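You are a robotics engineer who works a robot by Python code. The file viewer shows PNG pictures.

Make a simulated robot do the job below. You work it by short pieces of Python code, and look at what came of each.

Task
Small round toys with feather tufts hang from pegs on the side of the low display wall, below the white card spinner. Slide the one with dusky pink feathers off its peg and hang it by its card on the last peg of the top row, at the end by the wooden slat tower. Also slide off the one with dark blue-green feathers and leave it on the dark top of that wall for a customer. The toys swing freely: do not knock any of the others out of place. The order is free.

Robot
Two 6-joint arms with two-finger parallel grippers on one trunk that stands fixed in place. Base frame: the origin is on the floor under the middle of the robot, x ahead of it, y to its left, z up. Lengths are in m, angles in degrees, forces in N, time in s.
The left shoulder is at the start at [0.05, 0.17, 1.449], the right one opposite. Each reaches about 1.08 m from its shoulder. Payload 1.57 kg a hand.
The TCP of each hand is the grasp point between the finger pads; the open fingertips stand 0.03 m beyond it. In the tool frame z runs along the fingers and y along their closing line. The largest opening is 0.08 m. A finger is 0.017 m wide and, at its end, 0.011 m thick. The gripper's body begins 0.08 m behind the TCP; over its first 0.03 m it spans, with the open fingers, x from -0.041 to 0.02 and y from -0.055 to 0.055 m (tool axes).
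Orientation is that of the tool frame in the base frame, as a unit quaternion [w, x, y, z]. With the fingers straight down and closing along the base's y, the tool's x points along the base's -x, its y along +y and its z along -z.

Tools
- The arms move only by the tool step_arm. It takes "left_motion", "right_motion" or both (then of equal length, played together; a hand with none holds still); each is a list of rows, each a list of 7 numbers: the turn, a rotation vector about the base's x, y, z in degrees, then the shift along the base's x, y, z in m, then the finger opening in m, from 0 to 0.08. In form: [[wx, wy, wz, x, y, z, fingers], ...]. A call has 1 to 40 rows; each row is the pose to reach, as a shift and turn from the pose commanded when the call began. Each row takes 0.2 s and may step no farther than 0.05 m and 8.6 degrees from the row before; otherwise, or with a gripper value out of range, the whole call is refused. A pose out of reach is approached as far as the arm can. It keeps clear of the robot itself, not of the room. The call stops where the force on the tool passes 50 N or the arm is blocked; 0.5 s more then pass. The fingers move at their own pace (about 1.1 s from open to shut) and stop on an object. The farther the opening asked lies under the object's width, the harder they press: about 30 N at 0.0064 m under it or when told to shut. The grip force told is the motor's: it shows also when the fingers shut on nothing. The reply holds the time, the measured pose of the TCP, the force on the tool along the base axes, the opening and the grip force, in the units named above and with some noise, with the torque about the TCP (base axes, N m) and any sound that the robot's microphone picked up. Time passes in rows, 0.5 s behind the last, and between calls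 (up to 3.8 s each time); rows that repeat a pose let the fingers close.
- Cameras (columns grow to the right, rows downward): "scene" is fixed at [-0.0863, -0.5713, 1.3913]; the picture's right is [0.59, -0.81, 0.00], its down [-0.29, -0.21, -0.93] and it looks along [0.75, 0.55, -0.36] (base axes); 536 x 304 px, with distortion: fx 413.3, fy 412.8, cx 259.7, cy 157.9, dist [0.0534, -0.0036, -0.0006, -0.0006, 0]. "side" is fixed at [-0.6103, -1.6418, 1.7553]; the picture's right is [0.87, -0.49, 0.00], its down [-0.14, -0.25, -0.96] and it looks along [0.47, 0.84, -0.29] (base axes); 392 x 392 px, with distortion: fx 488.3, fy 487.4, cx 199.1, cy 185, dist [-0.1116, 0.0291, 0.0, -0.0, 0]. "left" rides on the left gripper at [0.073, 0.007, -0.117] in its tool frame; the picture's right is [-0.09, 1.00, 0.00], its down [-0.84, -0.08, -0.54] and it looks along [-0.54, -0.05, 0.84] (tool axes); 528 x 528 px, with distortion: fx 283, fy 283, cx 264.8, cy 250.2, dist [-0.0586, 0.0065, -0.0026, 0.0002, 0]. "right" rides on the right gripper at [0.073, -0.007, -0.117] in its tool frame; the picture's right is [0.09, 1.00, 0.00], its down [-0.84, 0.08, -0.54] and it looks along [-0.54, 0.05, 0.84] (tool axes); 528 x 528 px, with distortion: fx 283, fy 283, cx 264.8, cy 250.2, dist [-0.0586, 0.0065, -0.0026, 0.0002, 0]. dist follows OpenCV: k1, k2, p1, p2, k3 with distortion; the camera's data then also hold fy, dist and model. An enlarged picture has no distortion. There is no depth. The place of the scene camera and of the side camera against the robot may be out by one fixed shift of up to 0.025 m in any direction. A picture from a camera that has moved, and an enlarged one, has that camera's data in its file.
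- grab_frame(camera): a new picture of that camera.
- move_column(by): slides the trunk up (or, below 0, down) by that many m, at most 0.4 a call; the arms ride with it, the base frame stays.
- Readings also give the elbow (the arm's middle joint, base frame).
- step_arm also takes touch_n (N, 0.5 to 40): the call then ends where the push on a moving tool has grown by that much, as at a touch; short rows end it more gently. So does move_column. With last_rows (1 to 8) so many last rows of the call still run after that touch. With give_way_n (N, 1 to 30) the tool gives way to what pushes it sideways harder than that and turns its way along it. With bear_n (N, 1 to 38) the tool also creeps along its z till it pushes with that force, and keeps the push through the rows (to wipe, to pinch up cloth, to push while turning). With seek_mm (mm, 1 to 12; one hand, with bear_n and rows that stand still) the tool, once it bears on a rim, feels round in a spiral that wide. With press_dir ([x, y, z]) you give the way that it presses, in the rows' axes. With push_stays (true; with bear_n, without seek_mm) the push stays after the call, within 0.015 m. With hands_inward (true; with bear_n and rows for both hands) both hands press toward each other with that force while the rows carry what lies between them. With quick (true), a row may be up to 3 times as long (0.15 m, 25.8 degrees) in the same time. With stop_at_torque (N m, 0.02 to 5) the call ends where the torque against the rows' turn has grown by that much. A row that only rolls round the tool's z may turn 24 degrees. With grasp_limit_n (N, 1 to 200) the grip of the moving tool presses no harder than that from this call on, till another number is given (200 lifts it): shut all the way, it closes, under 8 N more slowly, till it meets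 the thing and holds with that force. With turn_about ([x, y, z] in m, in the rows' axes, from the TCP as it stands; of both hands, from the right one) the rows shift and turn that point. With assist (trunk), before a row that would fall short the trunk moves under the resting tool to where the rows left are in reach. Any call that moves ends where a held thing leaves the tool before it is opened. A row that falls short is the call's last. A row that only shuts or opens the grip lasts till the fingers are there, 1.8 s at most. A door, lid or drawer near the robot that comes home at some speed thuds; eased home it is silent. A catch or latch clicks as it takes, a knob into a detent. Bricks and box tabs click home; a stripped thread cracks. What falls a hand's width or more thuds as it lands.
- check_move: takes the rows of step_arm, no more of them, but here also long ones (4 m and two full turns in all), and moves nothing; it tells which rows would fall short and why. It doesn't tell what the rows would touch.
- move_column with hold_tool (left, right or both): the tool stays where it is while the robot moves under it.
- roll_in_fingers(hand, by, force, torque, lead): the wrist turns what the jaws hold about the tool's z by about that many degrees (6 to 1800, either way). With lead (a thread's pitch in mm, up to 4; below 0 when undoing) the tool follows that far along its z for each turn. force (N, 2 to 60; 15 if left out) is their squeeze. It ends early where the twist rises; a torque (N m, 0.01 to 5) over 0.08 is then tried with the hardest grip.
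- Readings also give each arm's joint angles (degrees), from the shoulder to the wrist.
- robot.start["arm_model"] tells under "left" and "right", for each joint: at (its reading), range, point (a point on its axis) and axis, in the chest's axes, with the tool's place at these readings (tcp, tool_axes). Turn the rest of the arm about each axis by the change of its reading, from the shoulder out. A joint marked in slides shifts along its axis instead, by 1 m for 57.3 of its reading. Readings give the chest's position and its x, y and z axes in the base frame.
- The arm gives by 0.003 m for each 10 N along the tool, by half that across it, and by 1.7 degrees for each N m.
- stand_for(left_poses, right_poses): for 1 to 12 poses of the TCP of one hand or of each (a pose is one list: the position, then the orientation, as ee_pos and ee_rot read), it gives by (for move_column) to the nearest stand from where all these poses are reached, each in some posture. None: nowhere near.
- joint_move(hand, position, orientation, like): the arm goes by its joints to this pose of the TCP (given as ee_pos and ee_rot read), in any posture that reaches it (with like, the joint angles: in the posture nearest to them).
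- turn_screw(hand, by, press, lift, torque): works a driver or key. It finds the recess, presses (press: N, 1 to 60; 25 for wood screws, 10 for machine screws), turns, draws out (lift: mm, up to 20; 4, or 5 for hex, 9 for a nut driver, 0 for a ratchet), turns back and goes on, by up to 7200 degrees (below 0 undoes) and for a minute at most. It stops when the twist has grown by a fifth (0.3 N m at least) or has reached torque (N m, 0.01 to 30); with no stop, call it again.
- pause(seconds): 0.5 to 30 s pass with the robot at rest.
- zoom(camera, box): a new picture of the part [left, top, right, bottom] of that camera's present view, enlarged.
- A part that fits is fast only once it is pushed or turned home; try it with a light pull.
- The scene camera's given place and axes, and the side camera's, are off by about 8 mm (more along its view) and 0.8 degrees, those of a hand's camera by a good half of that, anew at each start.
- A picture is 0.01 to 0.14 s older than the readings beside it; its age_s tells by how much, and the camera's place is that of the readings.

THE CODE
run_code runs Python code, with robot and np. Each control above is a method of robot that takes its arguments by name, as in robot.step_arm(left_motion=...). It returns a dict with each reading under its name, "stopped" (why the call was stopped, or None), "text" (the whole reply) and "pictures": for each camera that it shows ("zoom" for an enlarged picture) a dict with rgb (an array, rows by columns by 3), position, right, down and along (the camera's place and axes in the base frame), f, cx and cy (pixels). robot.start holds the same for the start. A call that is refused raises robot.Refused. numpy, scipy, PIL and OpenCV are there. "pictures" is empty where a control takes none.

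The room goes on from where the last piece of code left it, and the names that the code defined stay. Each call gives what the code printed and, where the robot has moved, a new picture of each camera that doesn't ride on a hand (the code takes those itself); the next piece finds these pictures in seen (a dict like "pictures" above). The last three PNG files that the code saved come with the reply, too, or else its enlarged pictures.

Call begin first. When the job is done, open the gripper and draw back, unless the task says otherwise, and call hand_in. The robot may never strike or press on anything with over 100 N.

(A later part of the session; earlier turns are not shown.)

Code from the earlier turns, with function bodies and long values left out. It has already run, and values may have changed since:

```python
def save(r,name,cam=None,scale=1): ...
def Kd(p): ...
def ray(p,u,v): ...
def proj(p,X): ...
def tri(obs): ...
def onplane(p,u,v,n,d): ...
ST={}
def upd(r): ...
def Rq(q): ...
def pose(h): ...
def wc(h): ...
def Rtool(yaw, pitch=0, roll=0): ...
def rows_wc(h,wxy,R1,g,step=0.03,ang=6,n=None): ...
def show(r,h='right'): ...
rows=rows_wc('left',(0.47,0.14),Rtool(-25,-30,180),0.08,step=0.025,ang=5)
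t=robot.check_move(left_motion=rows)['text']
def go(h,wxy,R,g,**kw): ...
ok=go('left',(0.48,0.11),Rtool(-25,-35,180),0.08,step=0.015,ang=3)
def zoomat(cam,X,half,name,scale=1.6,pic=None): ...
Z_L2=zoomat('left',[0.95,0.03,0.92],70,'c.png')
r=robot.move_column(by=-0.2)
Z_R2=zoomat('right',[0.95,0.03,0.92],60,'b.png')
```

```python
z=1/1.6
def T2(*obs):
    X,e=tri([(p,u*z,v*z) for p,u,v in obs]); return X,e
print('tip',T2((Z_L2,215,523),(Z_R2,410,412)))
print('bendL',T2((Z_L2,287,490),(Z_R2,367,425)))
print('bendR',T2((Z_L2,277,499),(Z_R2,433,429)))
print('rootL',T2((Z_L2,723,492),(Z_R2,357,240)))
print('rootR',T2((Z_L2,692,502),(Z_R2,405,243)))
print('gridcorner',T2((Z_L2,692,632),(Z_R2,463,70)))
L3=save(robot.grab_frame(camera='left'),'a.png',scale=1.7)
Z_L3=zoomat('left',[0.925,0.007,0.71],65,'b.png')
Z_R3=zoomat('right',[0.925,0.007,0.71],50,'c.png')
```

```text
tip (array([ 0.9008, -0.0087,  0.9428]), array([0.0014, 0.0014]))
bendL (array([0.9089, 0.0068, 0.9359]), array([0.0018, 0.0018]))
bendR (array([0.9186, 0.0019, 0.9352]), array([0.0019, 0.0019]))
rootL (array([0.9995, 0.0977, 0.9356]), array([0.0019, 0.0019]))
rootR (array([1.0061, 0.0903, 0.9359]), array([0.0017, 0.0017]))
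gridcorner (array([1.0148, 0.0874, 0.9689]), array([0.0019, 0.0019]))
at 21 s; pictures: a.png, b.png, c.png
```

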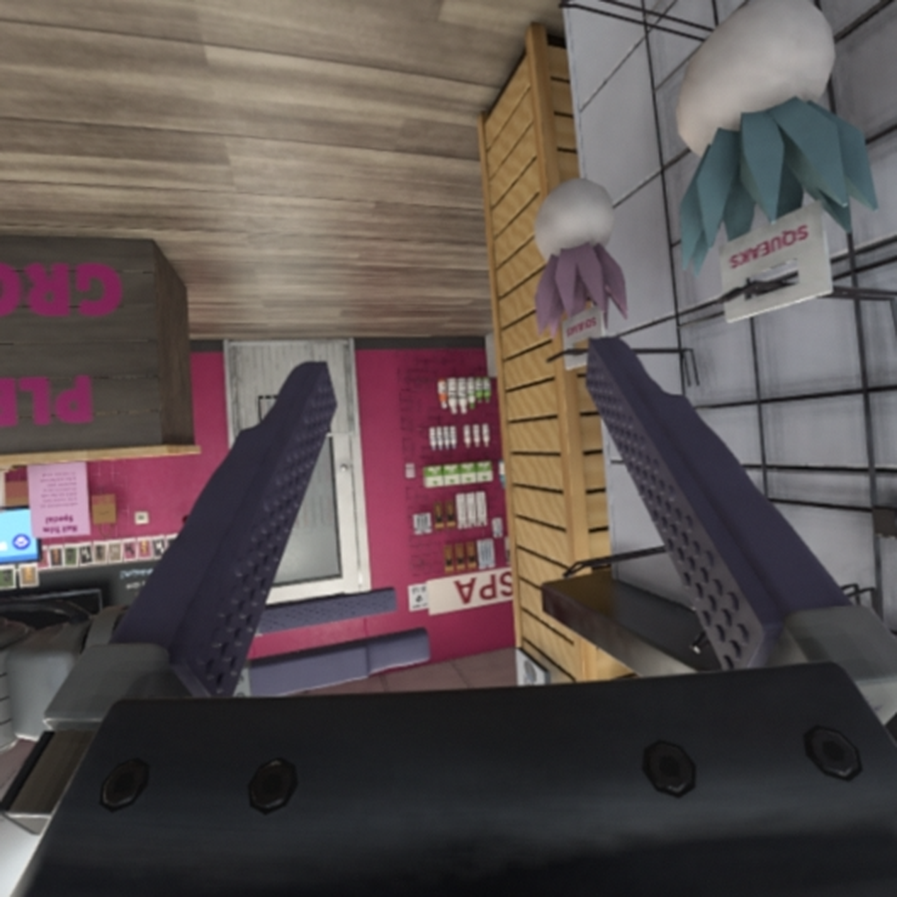

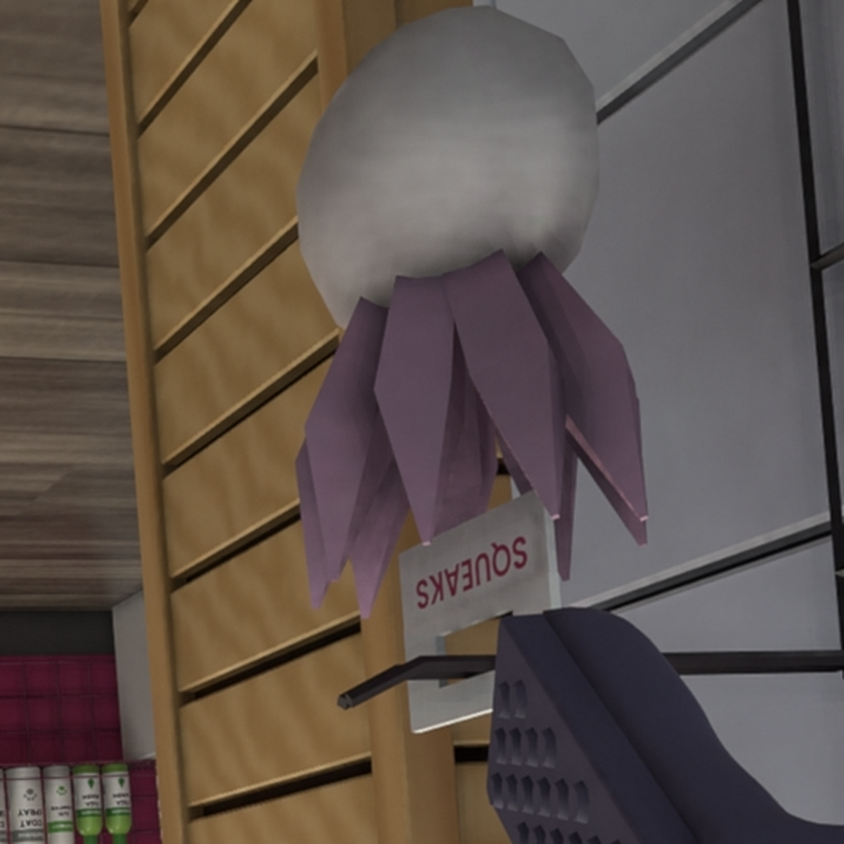

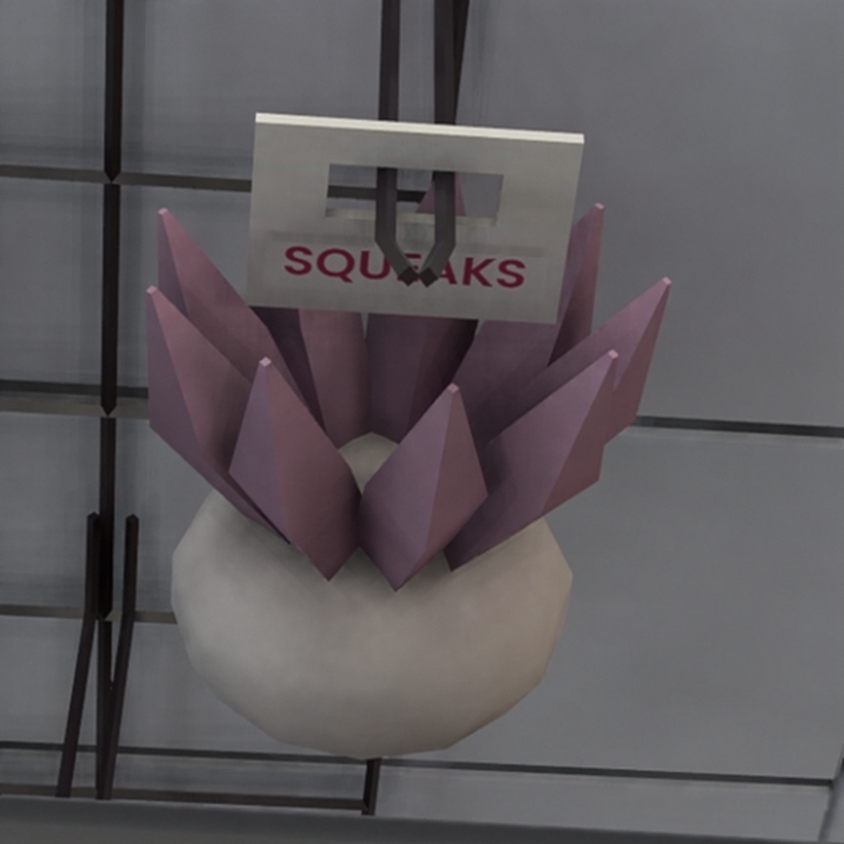

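```python
th=np.radians(45.0)
N=np.array([np.cos(th),np.sin(th),0]); A=np.array([-np.sin(th),np.cos(th),0]); U=np.array([0,0,1.])
def W(X): return np.array([X@N,X@A,X[2]])
def B(n,a,zz): return n*N+a*A+zz*U
def TW(name,*obs):
    X,e=T2(*obs); print(name,W(X),e); return W(X)
TW('tip',(Z_L2,215,523),(Z_R2,410,412))
TW('bendL',(Z_L2,287,490),(Z_R2,367,425))
TW('bendR',(Z_L2,277,499),(Z_R2,433,429))
TW('rootL',(Z_L2,723,492),(Z_R2,357,240))
TW('rootR',(Z_L2,692,502),(Z_R2,405,243))
TW('cBR',(Z_L3,401,554),(Z_R3,557,323))
TW('cBL',(Z_L3,543,490),(Z_R3,248,305))
TW('cTR',(Z_L3,413,732),(Z_R3,582,142))
TW('sBR',(Z_L3,438,637),(Z_R3,498,222))
TW('sTR',(Z_L3,441,686),(Z_R3,503,175))
TW('sBL',(Z_L3,513,610),(Z_R3,327,215))
TW('ptip',(Z_L3,345,702),(Z_R3,419,277))
TW('pbendL',(Z_L3,417,665),(Z_R3,385,240))
bc=TW('ball',(Z_L3,450,175),(Z_R3,372,590))
for p,w in((Z_R3,402),(Z_L3,297)):
    d=(B(*bc)-p['position'])@p['along']; print(w*z/p['f']*d)
```

```text
tip [ 0.6308 -0.6431  0.9428] [0.0014 0.0014]
bendL [ 0.6475 -0.6379  0.9359] [0.0018 0.0018]
bendR [ 0.6509 -0.6482  0.9352] [0.0019 0.0019]
rootL [ 0.7759 -0.6377  0.9356] [0.0019 0.0019]
rootR [ 0.7752 -0.6475  0.9359] [0.0017 0.0017]
cBR [ 0.6657 -0.6709  0.731 ] [0.0004 0.0004]
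cBL [ 0.6657 -0.6152  0.7317] [0.0011 0.0011]
cTR [ 0.6647 -0.6703  0.7737] [0.0005 0.0005]
sBR [ 0.6657 -0.6579  0.7538] [0.0004 0.0004]
sTR [ 0.6651 -0.6576  0.7651] [0.0005 0.0005]
sBL [ 0.6651 -0.628   0.7541] [0.0009 0.0009]
ptip [ 0.6317 -0.643   0.7708] [0.0006 0.0006]
pbendL [ 0.6472 -0.6378  0.7642] [0.0003 0.0003]
ball [ 0.6695 -0.643   0.6524] [0.0003 0.0003]
0.07992008965588615
0.06691813934809329
at 21 s; pictures: none, as the robot has not moved
```

```python
TW('f1',(Z_L3,557,517),(Z_R3,150,289));TW('f2',(Z_L3,645,518),(Z_R3,163,210));TW('f3',(Z_L3,427,543),(Z_R3,265,361))
def tcpW(h='right'): return W(pose(h)[0])
def goW(n,a,R,g,h='right',**kw):
    zt=R.as_matrix()[:,2]; w=B(n,a,0)-0.22*zt
    return go(h,w[:2],R,g,**kw)
r=robot.move_column(by=0.760-ST['right_ee_pos'][2]); show(r)
ok=goW(0.575,-0.643,Rtool(45),0.08,step=0.015)
print(tcpW())
R4=save(robot.grab_frame(camera='right'),'a.png',scale=1.7)
Z_R4=zoomat('right',[0.925,0.0155,0.752],55,'b.png')
Z_L4=zoomat('left',[0.915,0.005,0.74],55,'c.png')
```

```text
f1 [ 0.6565 -0.5986  0.7423] [0.0009 0.0009]
f2 [ 0.6774 -0.5987  0.7422] [0.0009 0.0009]
f3 [ 0.6403 -0.6195  0.7423] [0.0005 0.0005]
t 24.1 stop None | right p [0.7791, -0.1147, 0.7605] q [-0.264, 0.654, 0.266, 0.657] F [-0.3, 1.0, 0.8] T [-0.03, -0.03, 0.01] w 0.0801 gf 0.2 J [9.7, 0.0, 4.3, 6.1, 90.2, -53.7, 89.6] chest 0.7607
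t 26.5 stop None | right p [0.8631, -0.0463, 0.7588] q [-0.272, 0.654, 0.269, 0.653] F [-0.3, -0.8, -0.9] T [0.04, 0.04, -0.01] w 0.0801 gf 0.1 J [2.8, 0.0, 6.5, 8.3, 90.0, -47.9, 90.3] chest 0.7606
[ 0.5776 -0.643   0.7588]
at 27 s; pictures: scene, side, a.png, b.png, c.png
```

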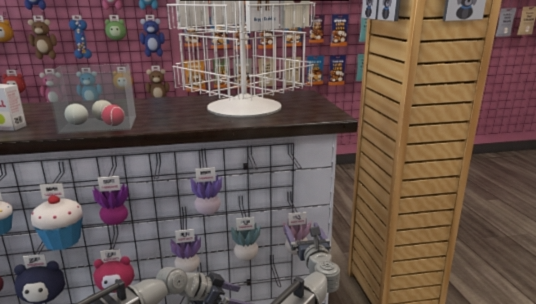

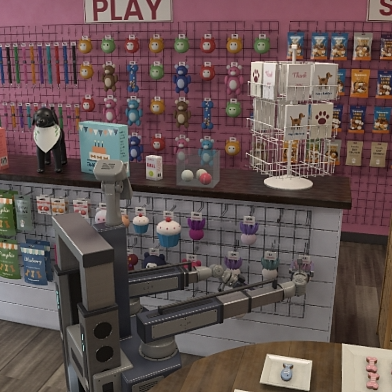

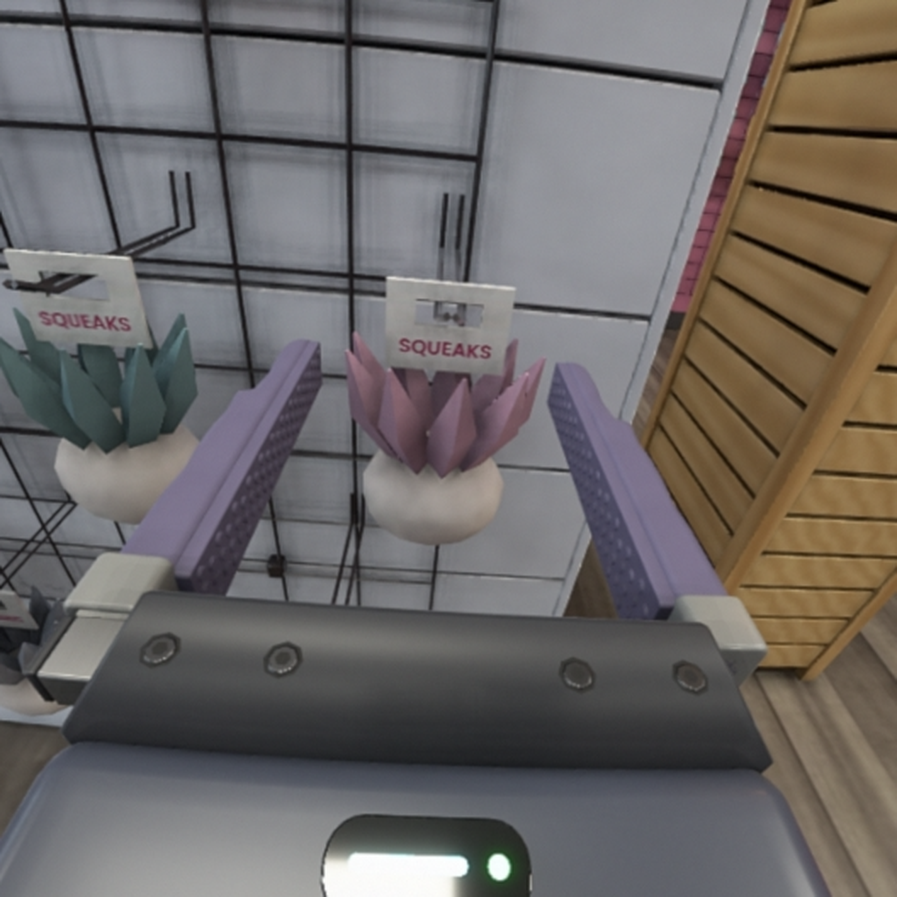

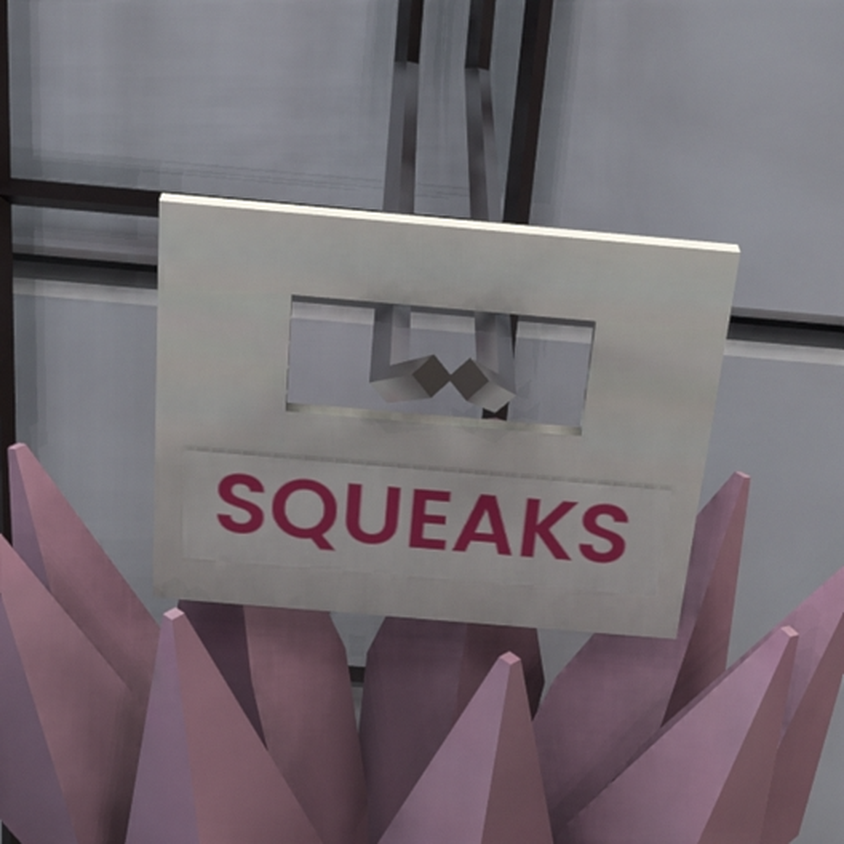

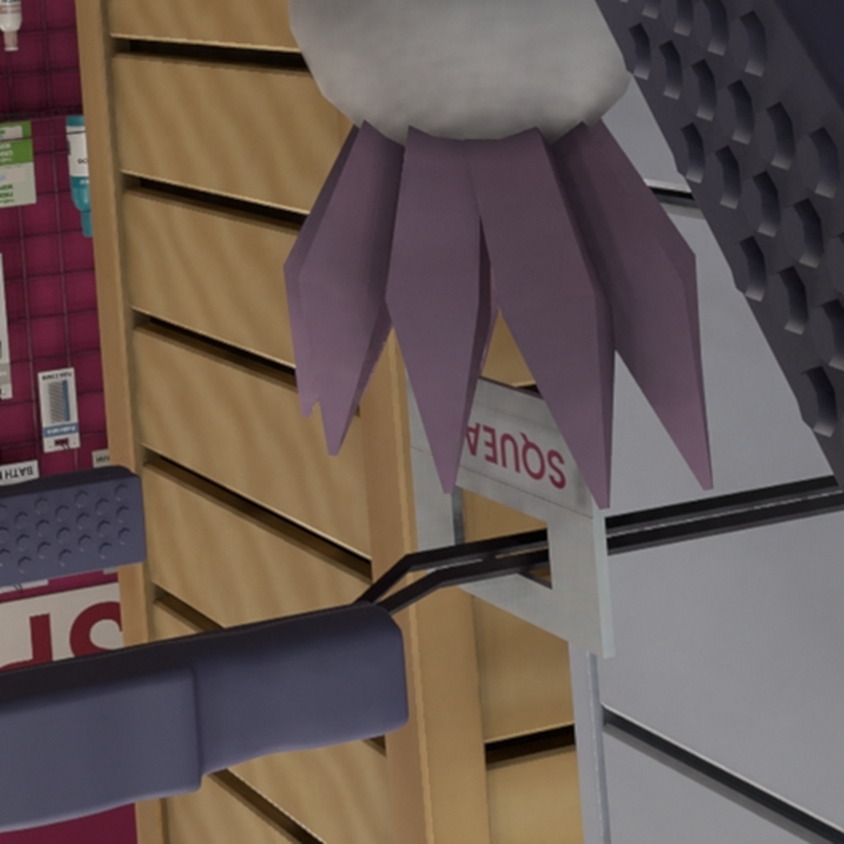

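```python
TW('cTL',(Z_R4,160,200),(Z_R3,257,121));TW('cTR',(Z_R4,740,252),(Z_R3,582,142))
TW('cBL',(Z_R4,153,598),(Z_R3,248,305));TW('cBR',(Z_R4,677,638),(Z_R3,557,323))
TW('sTL',(Z_R4,292,295),(Z_R3,330,163));TW('sBL',(Z_R4,286,411),(Z_R3,327,217))
TW('tip',(Z_R4,450,378),(Z_R3,419,277))
print('left-right')
TW('cTL',(Z_R4,160,200),(Z_L4,603,657));TW('sTL',(Z_R4,292,295),(Z_L4,551,588));TW('sBL',(Z_R4,286,411),(Z_L4,548,520))
TW('ftip',(Z_R4,18,447),(Z_L4,703,487));
def toolpt(x,h='right'):
    p,R=pose(h); return p+R.apply(x)
for x in ([0.0085,0.04,0.03],[-0.0085,0.04,0.03],[0.0085,-0.04,0.03],[-0.0085,-0.04,0.03]):
    X=toolpt(x); print(x,W(X),proj(R4,X)*1.7,proj(Z_L4,X)*1.6)
```

```text
cTL [ 0.6658 -0.6158  0.7723] [0.0006 0.0006]
cTR [ 0.6653 -0.6712  0.7725] [0.0006 0.0006]
cBL [ 0.6654 -0.6159  0.7307] [0.0005 0.0005]
cBR [ 0.6645 -0.6713  0.7316] [0.0004 0.0004]
sTL [ 0.6655 -0.6287  0.7643] [0.0006 0.0006]
sBL [ 0.6649 -0.6288  0.7528] [0.0005 0.0005]
tip [ 0.6323 -0.6437  0.7696] [0.0005 0.0005]
left-right
cTL [ 0.6646 -0.6153  0.7749] [0.0025 0.0025]
sTL [ 0.6642 -0.6283  0.7668] [0.0022 0.0022]
sBL [ 0.6648 -0.6283  0.7548] [0.0021 0.0021]
ftip [ 0.6761 -0.5998  0.744 ] [0.0021 0.0021]
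[0.0085, 0.04, 0.03] [ 0.6075 -0.6831  0.7671] [[566.4937 360.4623]] [[130.0775 548.3785]]
[-0.0085, 0.04, 0.03] [ 0.6075 -0.683   0.7501] [[555.9309 404.054 ]] [[123.8005 462.0815]]
[0.0085, -0.04, 0.03] [ 0.6076 -0.6031  0.7675] [[326.4254 339.8877]] [[341.6206 679.1956]]
[-0.0085, -0.04, 0.03] [ 0.6076 -0.603   0.7505] [[328.6135 385.5608]] [[333.6277 573.3309]]
at 27 s; pictures: none, as the robot has not moved
```

```python
r=robot.move_column(by=0.002); show(r)
ok=goW(0.625,-0.645,Rtool(45),0.08,step=0.01)
print(tcpW())
def goT(n,a,R,g,h='right',touch=3,step=0.005,**kw):
    zt=R.as_matrix()[:,2]; w=B(n,a,0)-0.22*zt
    rows=rows_wc(h,w[:2],R,g,step=step)
    r=robot.step_arm(**{h+'_motion':rows},touch_n=touch,**kw); show(r,h); print('  W',tcpW(h))
    return r['stopped'] is None and 'short' not in r['text']
if ok: ok=goT(0.660,-0.645,Rtool(45),0.08)
R5=save(robot.grab_frame(camera='right'),'a.png',scale=1.7)
Z_L5=zoomat('left',[0.915,0.005,0.74],55,'c.png')
```

```text
t 27.2 stop None | right p [0.8641, -0.0466, 0.7627] q [-0.272, 0.654, 0.269, 0.652] F [0.4, -0.4, 0.3] T [0.0, -0.02, -0.01] w 0.0801 gf 0.0 J [2.8, 0.0, 6.5, 8.3, 90.0, -47.9, 90.3] chest 0.7617
t 28.8 stop None | right p [0.8981, -0.0135, 0.7622] q [-0.27, 0.652, 0.272, 0.654] F [-1.2, -0.4, 0.4] T [-0.01, -0.01, -0.04] w 0.0801 gf 0.1 J [-0.1, 0.0, 7.5, 9.2, 90.0, -45.0, 89.8] chest 0.7617
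[ 0.6255 -0.6446  0.7622]
t 31.4 stop None | right p [0.9217, 0.0112, 0.7618] q [-0.27, 0.652, 0.272, 0.655] F [-1.2, -0.4, 0.9] T [0.0, -0.02, 0.02] w 0.0801 gf 0.0 J [-2.0, 0.0, 8.2, 9.9, 90.2, -43.1, 89.7] chest 0.7617
  W [ 0.6597 -0.6438  0.7618]
at 31 s; pictures: scene, side, a.png, c.png
```

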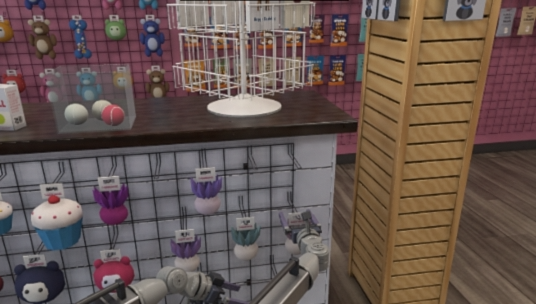

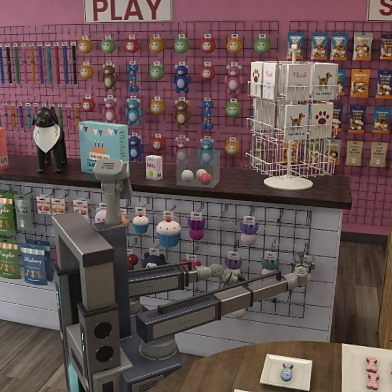

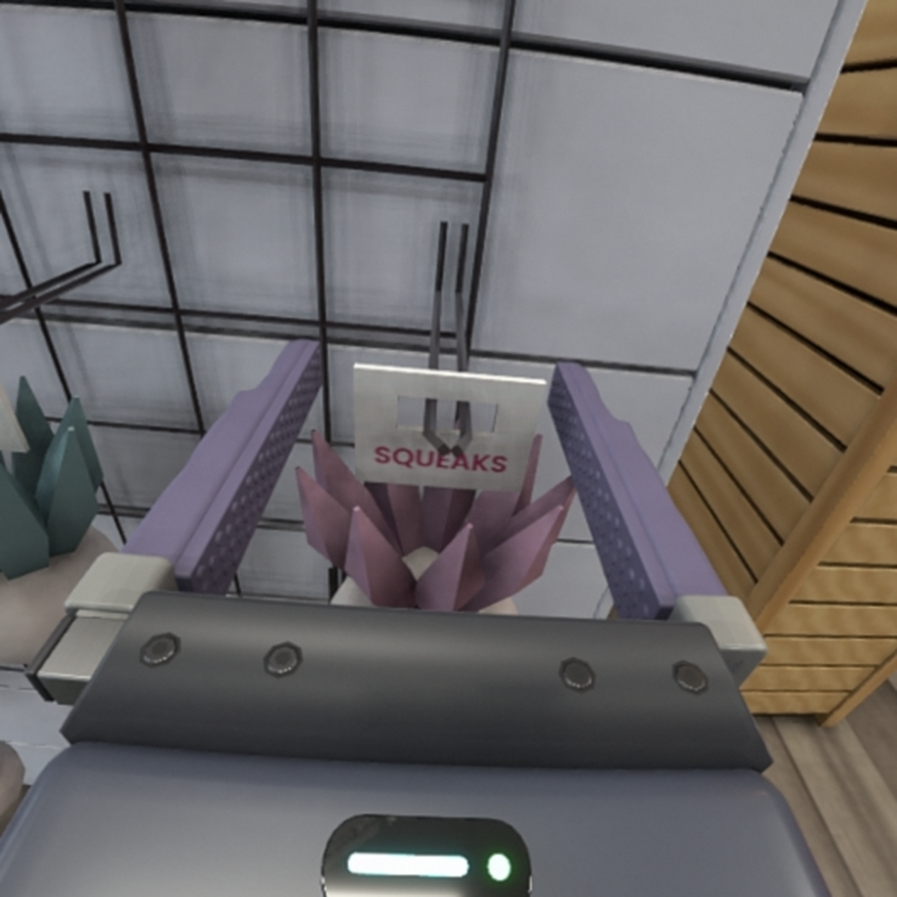

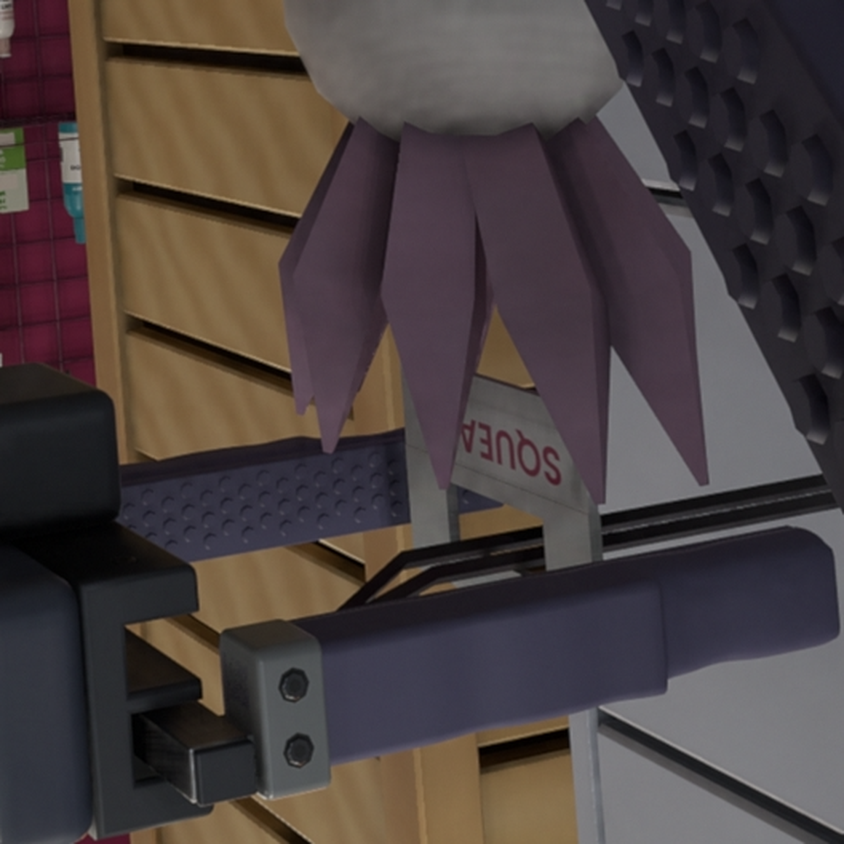

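```python
ok=goW(0.661,-0.6465,Rtool(45),0.08,n=None) if False else goW(0.661,-0.6465,Rtool(45),0.08)
def grip(g,h='right',n=3,**kw):
    r=robot.step_arm(**{h+'_motion':[[0,0,0,0,0,0,g]]*n},**kw); show(r,h); return r
grip(0.066)
grip(0.0,n=6,grasp_limit_n=14)
print(tcpW())
R6=save(robot.grab_frame(camera='right'),'a.png',scale=1.7)
Z_R6=zoomat('right',toolpt([0,0,0.004]),70,'b.png')
Z_L6=zoomat('left',[0.915,0.005,0.74],55,'c.png')
```

```text
t 31.9 stop None | right p [0.9238, 0.0108, 0.7608] q [-0.274, 0.654, 0.269, 0.651] F [0.6, -0.8, -0.3] T [-0.02, 0.0, 0.0] w 0.0801 gf 0.1 J [-1.9, 0.0, 8.3, 10.0, 89.9, -43.2, 90.4] chest 0.7617
t 33.3 stop None | right p [0.9241, 0.0108, 0.7606] q [-0.273, 0.654, 0.269, 0.652] F [-0.3, 0.0, -0.3] T [-0.01, -0.04, 0.01] w 0.066 gf 0.1 J [-1.9, 0.0, 8.3, 10.0, 89.9, -43.2, 90.5] chest 0.7617
t 36.3 stop None | right p [0.9239, 0.0108, 0.7607] q [-0.272, 0.655, 0.267, 0.652] F [-0.1, -0.3, 0.0] T [0.01, -0.01, -0.02] w 0.0368 gf 12.1 J [-2.0, 0.0, 8.3, 10.0, 89.9, -42.7, 90.6] chest 0.7617
[ 0.6609 -0.6457  0.7607]
at 36 s; pictures: scene, side, a.png, b.png, c.png
```

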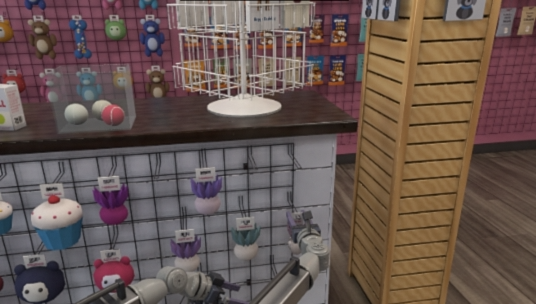

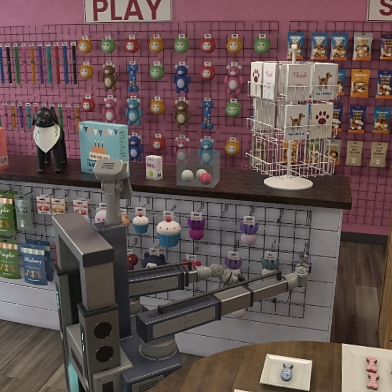

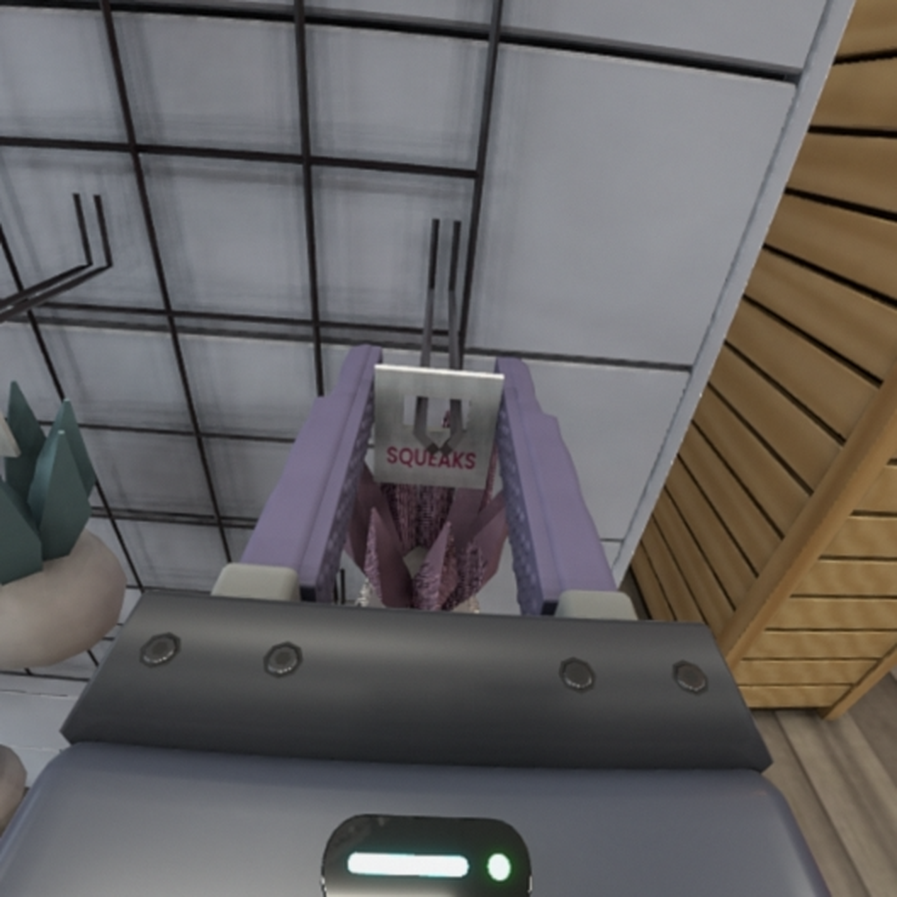

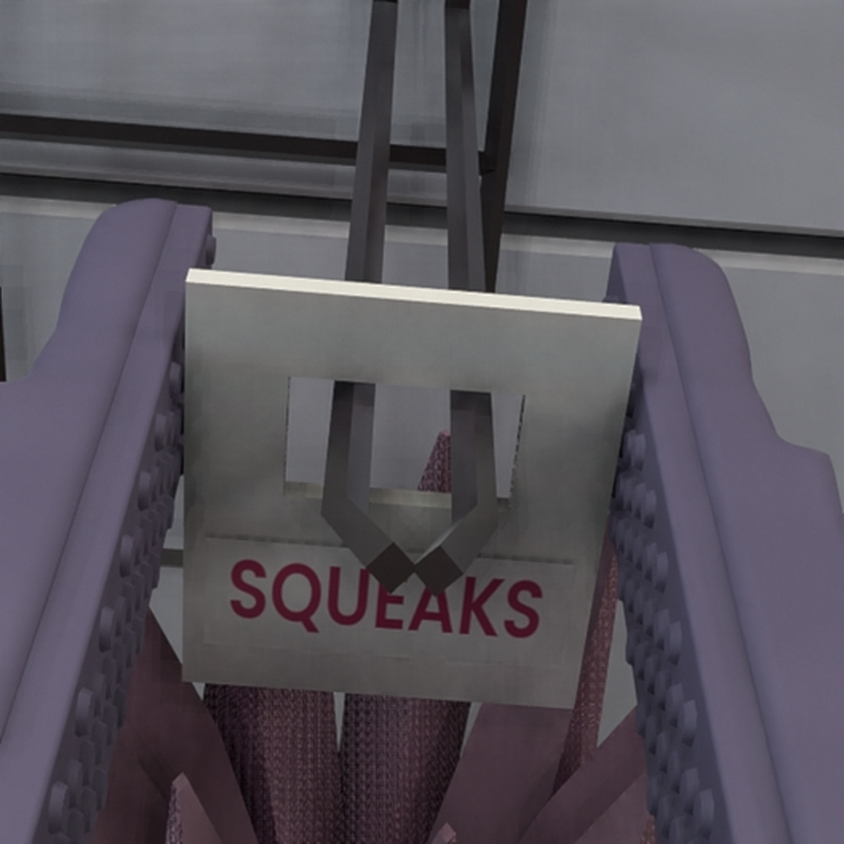

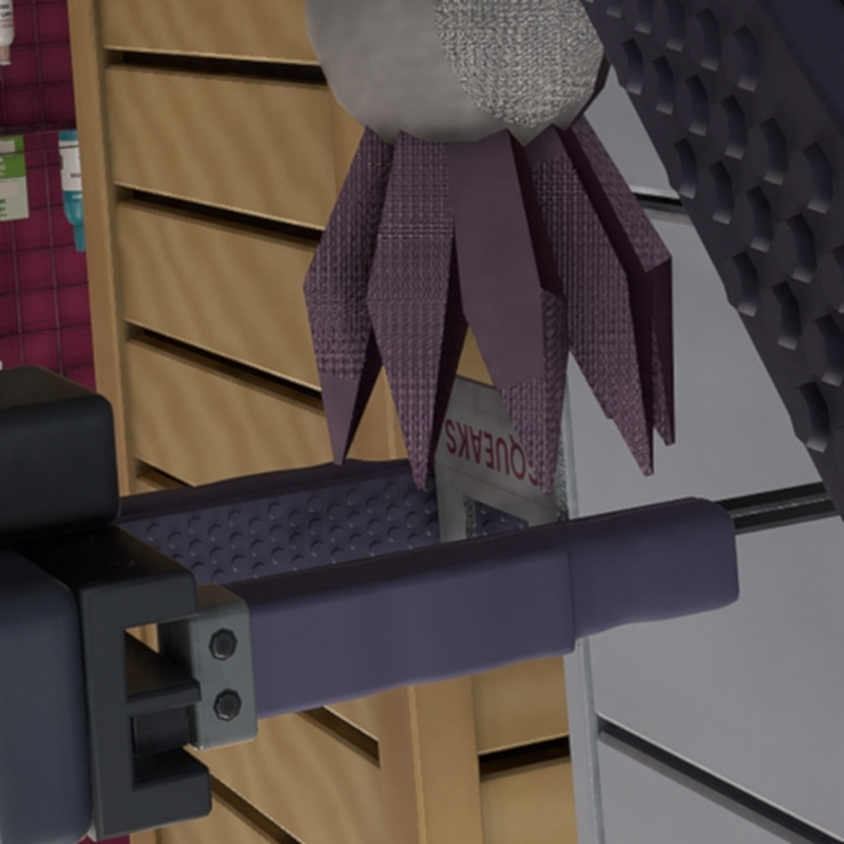

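```python
grip(0.0,n=5,grasp_limit_n=7)
R6=save(robot.grab_frame(camera='right'),'a.png',scale=1.7)
Z_R6=zoomat('right',toolpt([0,0,0.004]),70,'b.png')
```

```text
t 37.4 stop None | right p [0.9241, 0.0106, 0.7606] q [-0.271, 0.656, 0.267, 0.652] F [-0.1, 0.0, 0.6] T [0.0, -0.02, 0.02] w 0.0367 gf 7.7 J [-2.0, 0.0, 8.3, 10.0, 89.8, -42.7, 90.6] chest 0.7617
at 37 s; pictures: scene, side, a.png, b.png
```

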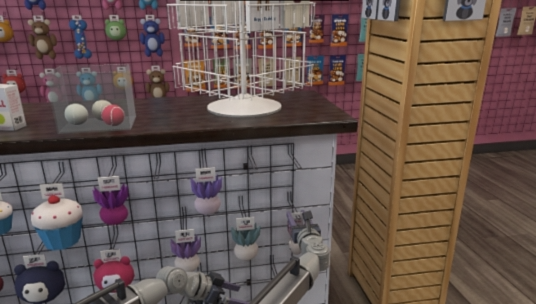

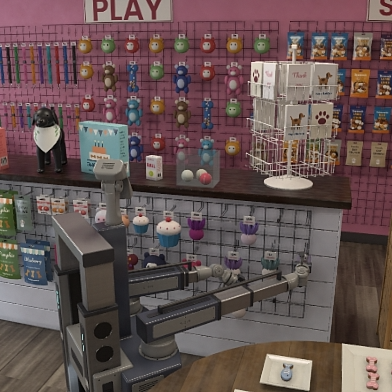

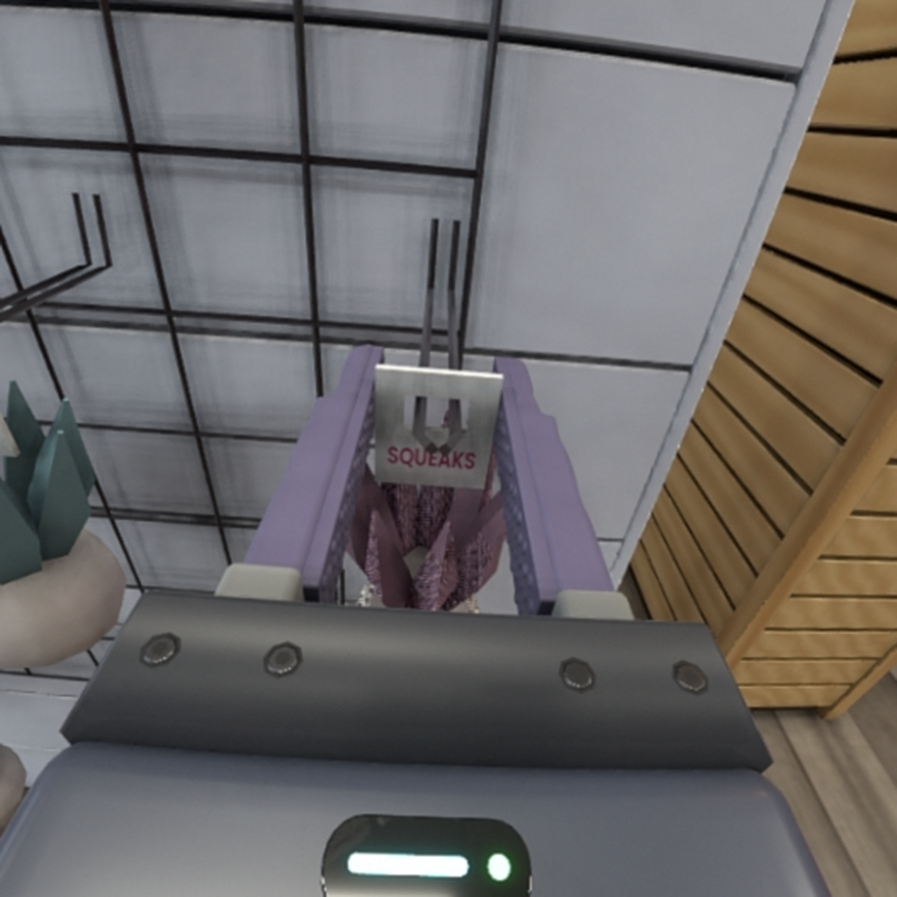

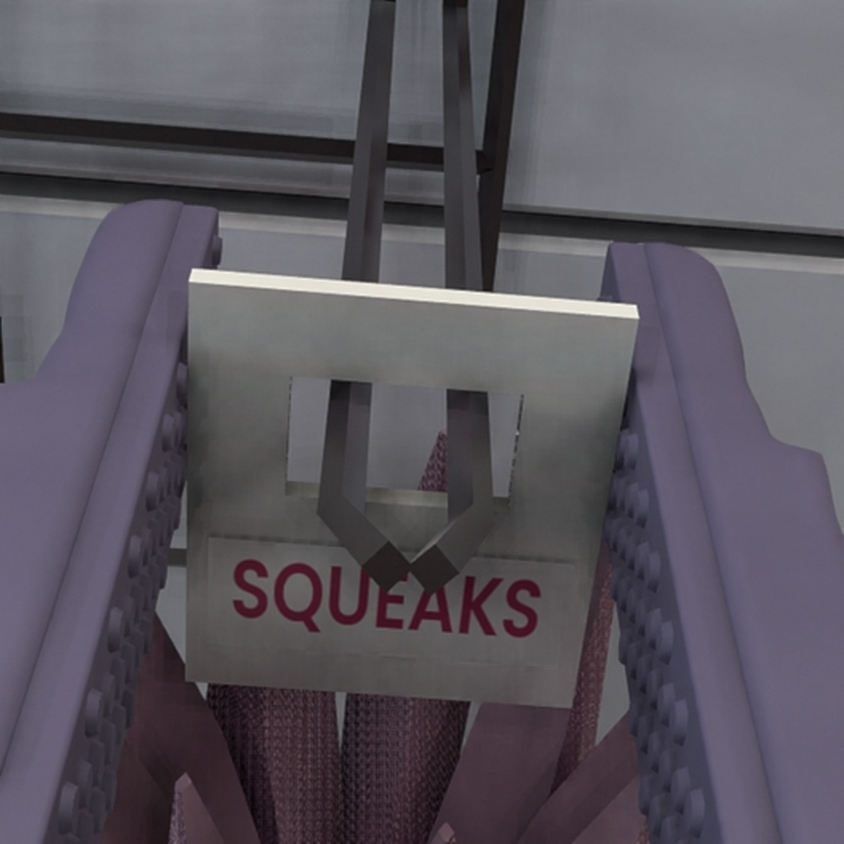

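```python
grip(0.045,n=5,grasp_limit_n=10)
r=robot.pause(seconds=1); show(r)
R6=save(robot.grab_frame(camera='right'),'a.png',scale=1.7)
Z_R6=zoomat('right',toolpt([0,0,0.004]),70,'b.png')
```

```text
t 39.0 stop None | right p [0.9239, 0.0106, 0.7603] q [-0.271, 0.656, 0.267, 0.652] F [-0.1, -0.2, -0.1] T [0.04, 0.02, -0.04] w 0.0454 gf 1.9 J [-2.0, 0.0, 8.3, 10.0, 89.8, -42.7, 90.6] chest 0.7617
t 40.0 stop None | right p [0.9239, 0.0106, 0.7603] q [-0.27, 0.656, 0.266, 0.653] F [0.6, -0.2, -1.2] T [0.0, -0.01, 0.01] w 0.0454 gf 2.2 J [-2.0, 0.0, 8.3, 10.0, 89.8, -42.7, 90.6] chest 0.7617
at 40 s; pictures: scene, side, a.png, b.png
```

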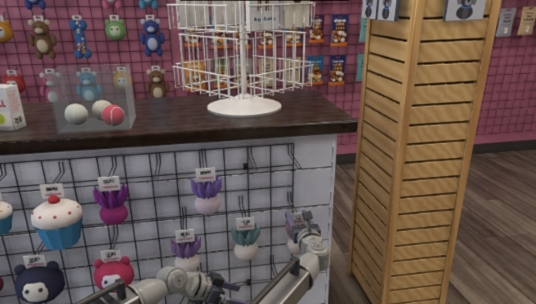

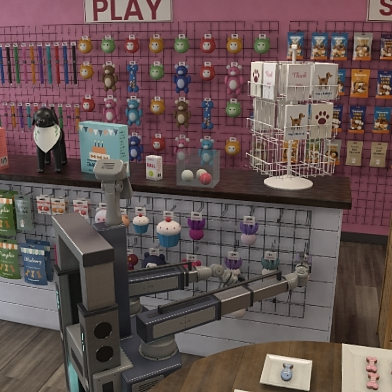

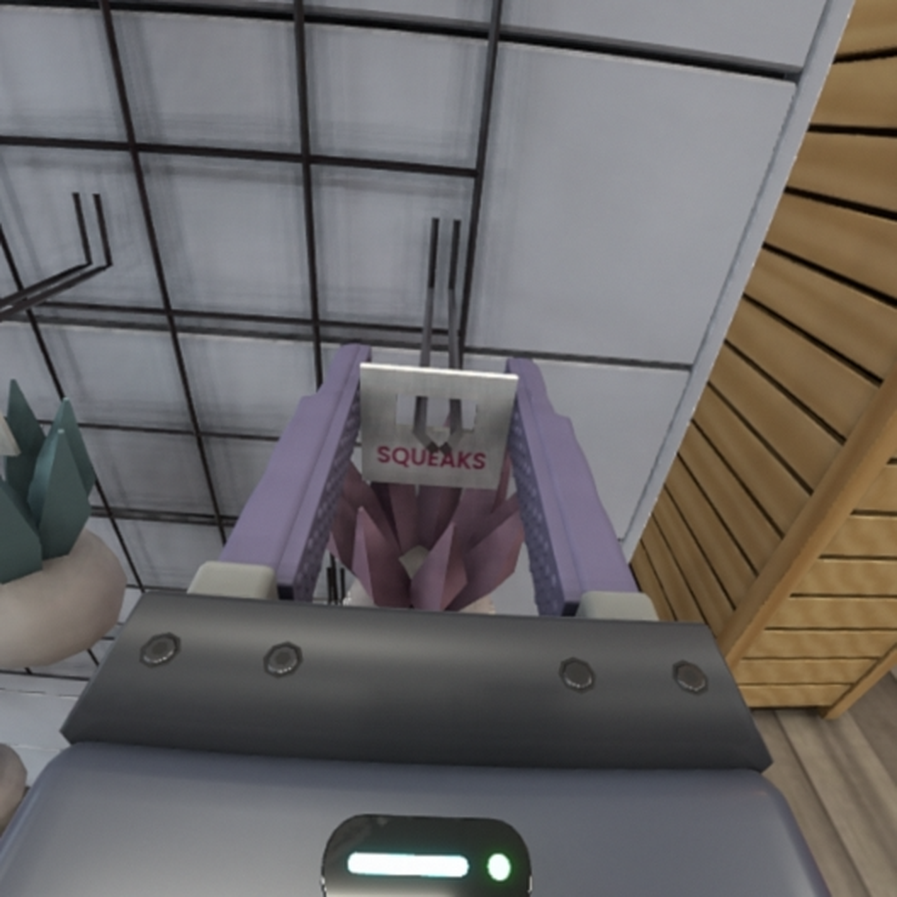

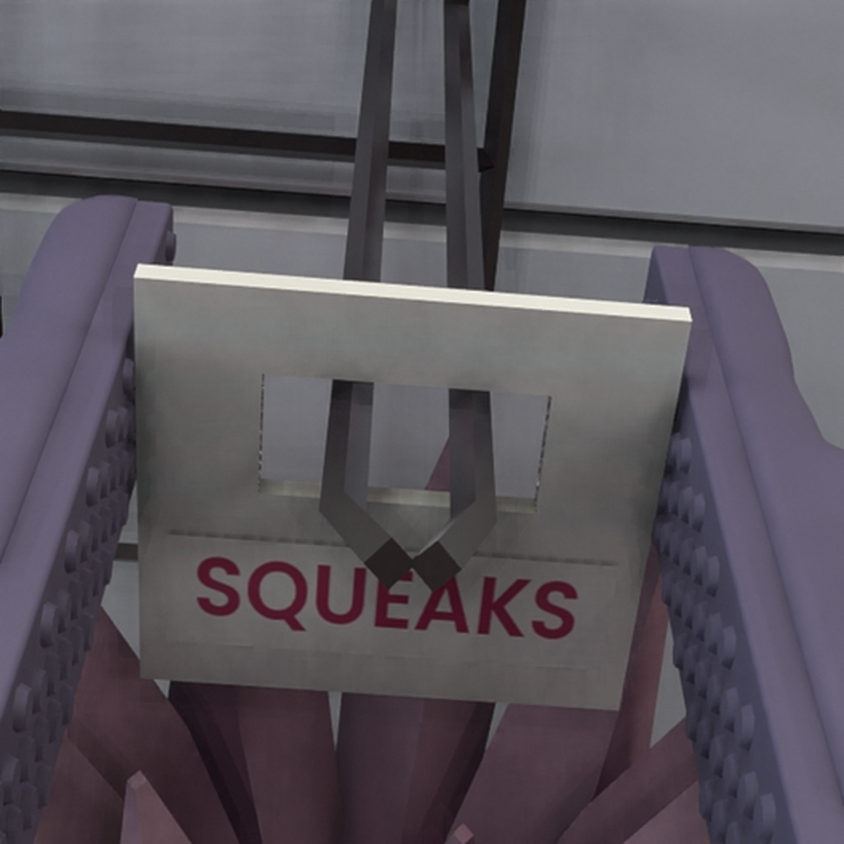

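```python
grip(0.0,n=6,grasp_limit_n=7)
G=0.0
Z_R7=zoomat('right',toolpt([0,0,0.004]),70,'a.png')
r=robot.move_column(by=0.004); show(r)
r=robot.pause(seconds=1); show(r)
Z_R8=zoomat('right',toolpt([0,0,0.004]),70,'b.png')
Z_L8=zoomat('left',[0.915,0.005,0.74],55,'c.png')
```

```text
t 42.2 stop None | right p [0.9228, 0.0097, 0.7611] q [-0.271, 0.656, 0.267, 0.653] F [1.0, 0.0, 0.7] T [-0.01, 0.0, 0.0] w 0.0411 gf 5.4 J [-2.0, 0.0, 8.2, 9.9, 89.9, -42.7, 90.4] chest 0.7617
t 42.8 stop None | right p [0.9245, 0.0097, 0.7644] q [-0.27, 0.656, 0.267, 0.653] F [-0.4, 0.8, -1.2] T [0.01, -0.03, 0.03] w 0.0407 gf 4.7 J [-2.0, 0.0, 8.3, 10.0, 89.8, -42.7, 90.4] chest 0.7667
t 43.8 stop None | right p [0.9245, 0.0096, 0.7641] q [-0.27, 0.656, 0.267, 0.652] F [-0.6, 0.9, 0.1] T [0.05, 0.0, -0.02] w 0.0407 gf 4.5 J [-2.0, 0.0, 8.3, 10.0, 89.8, -42.7, 90.4] chest 0.7665
at 44 s; pictures: scene, side, a.png, b.png, c.png
```

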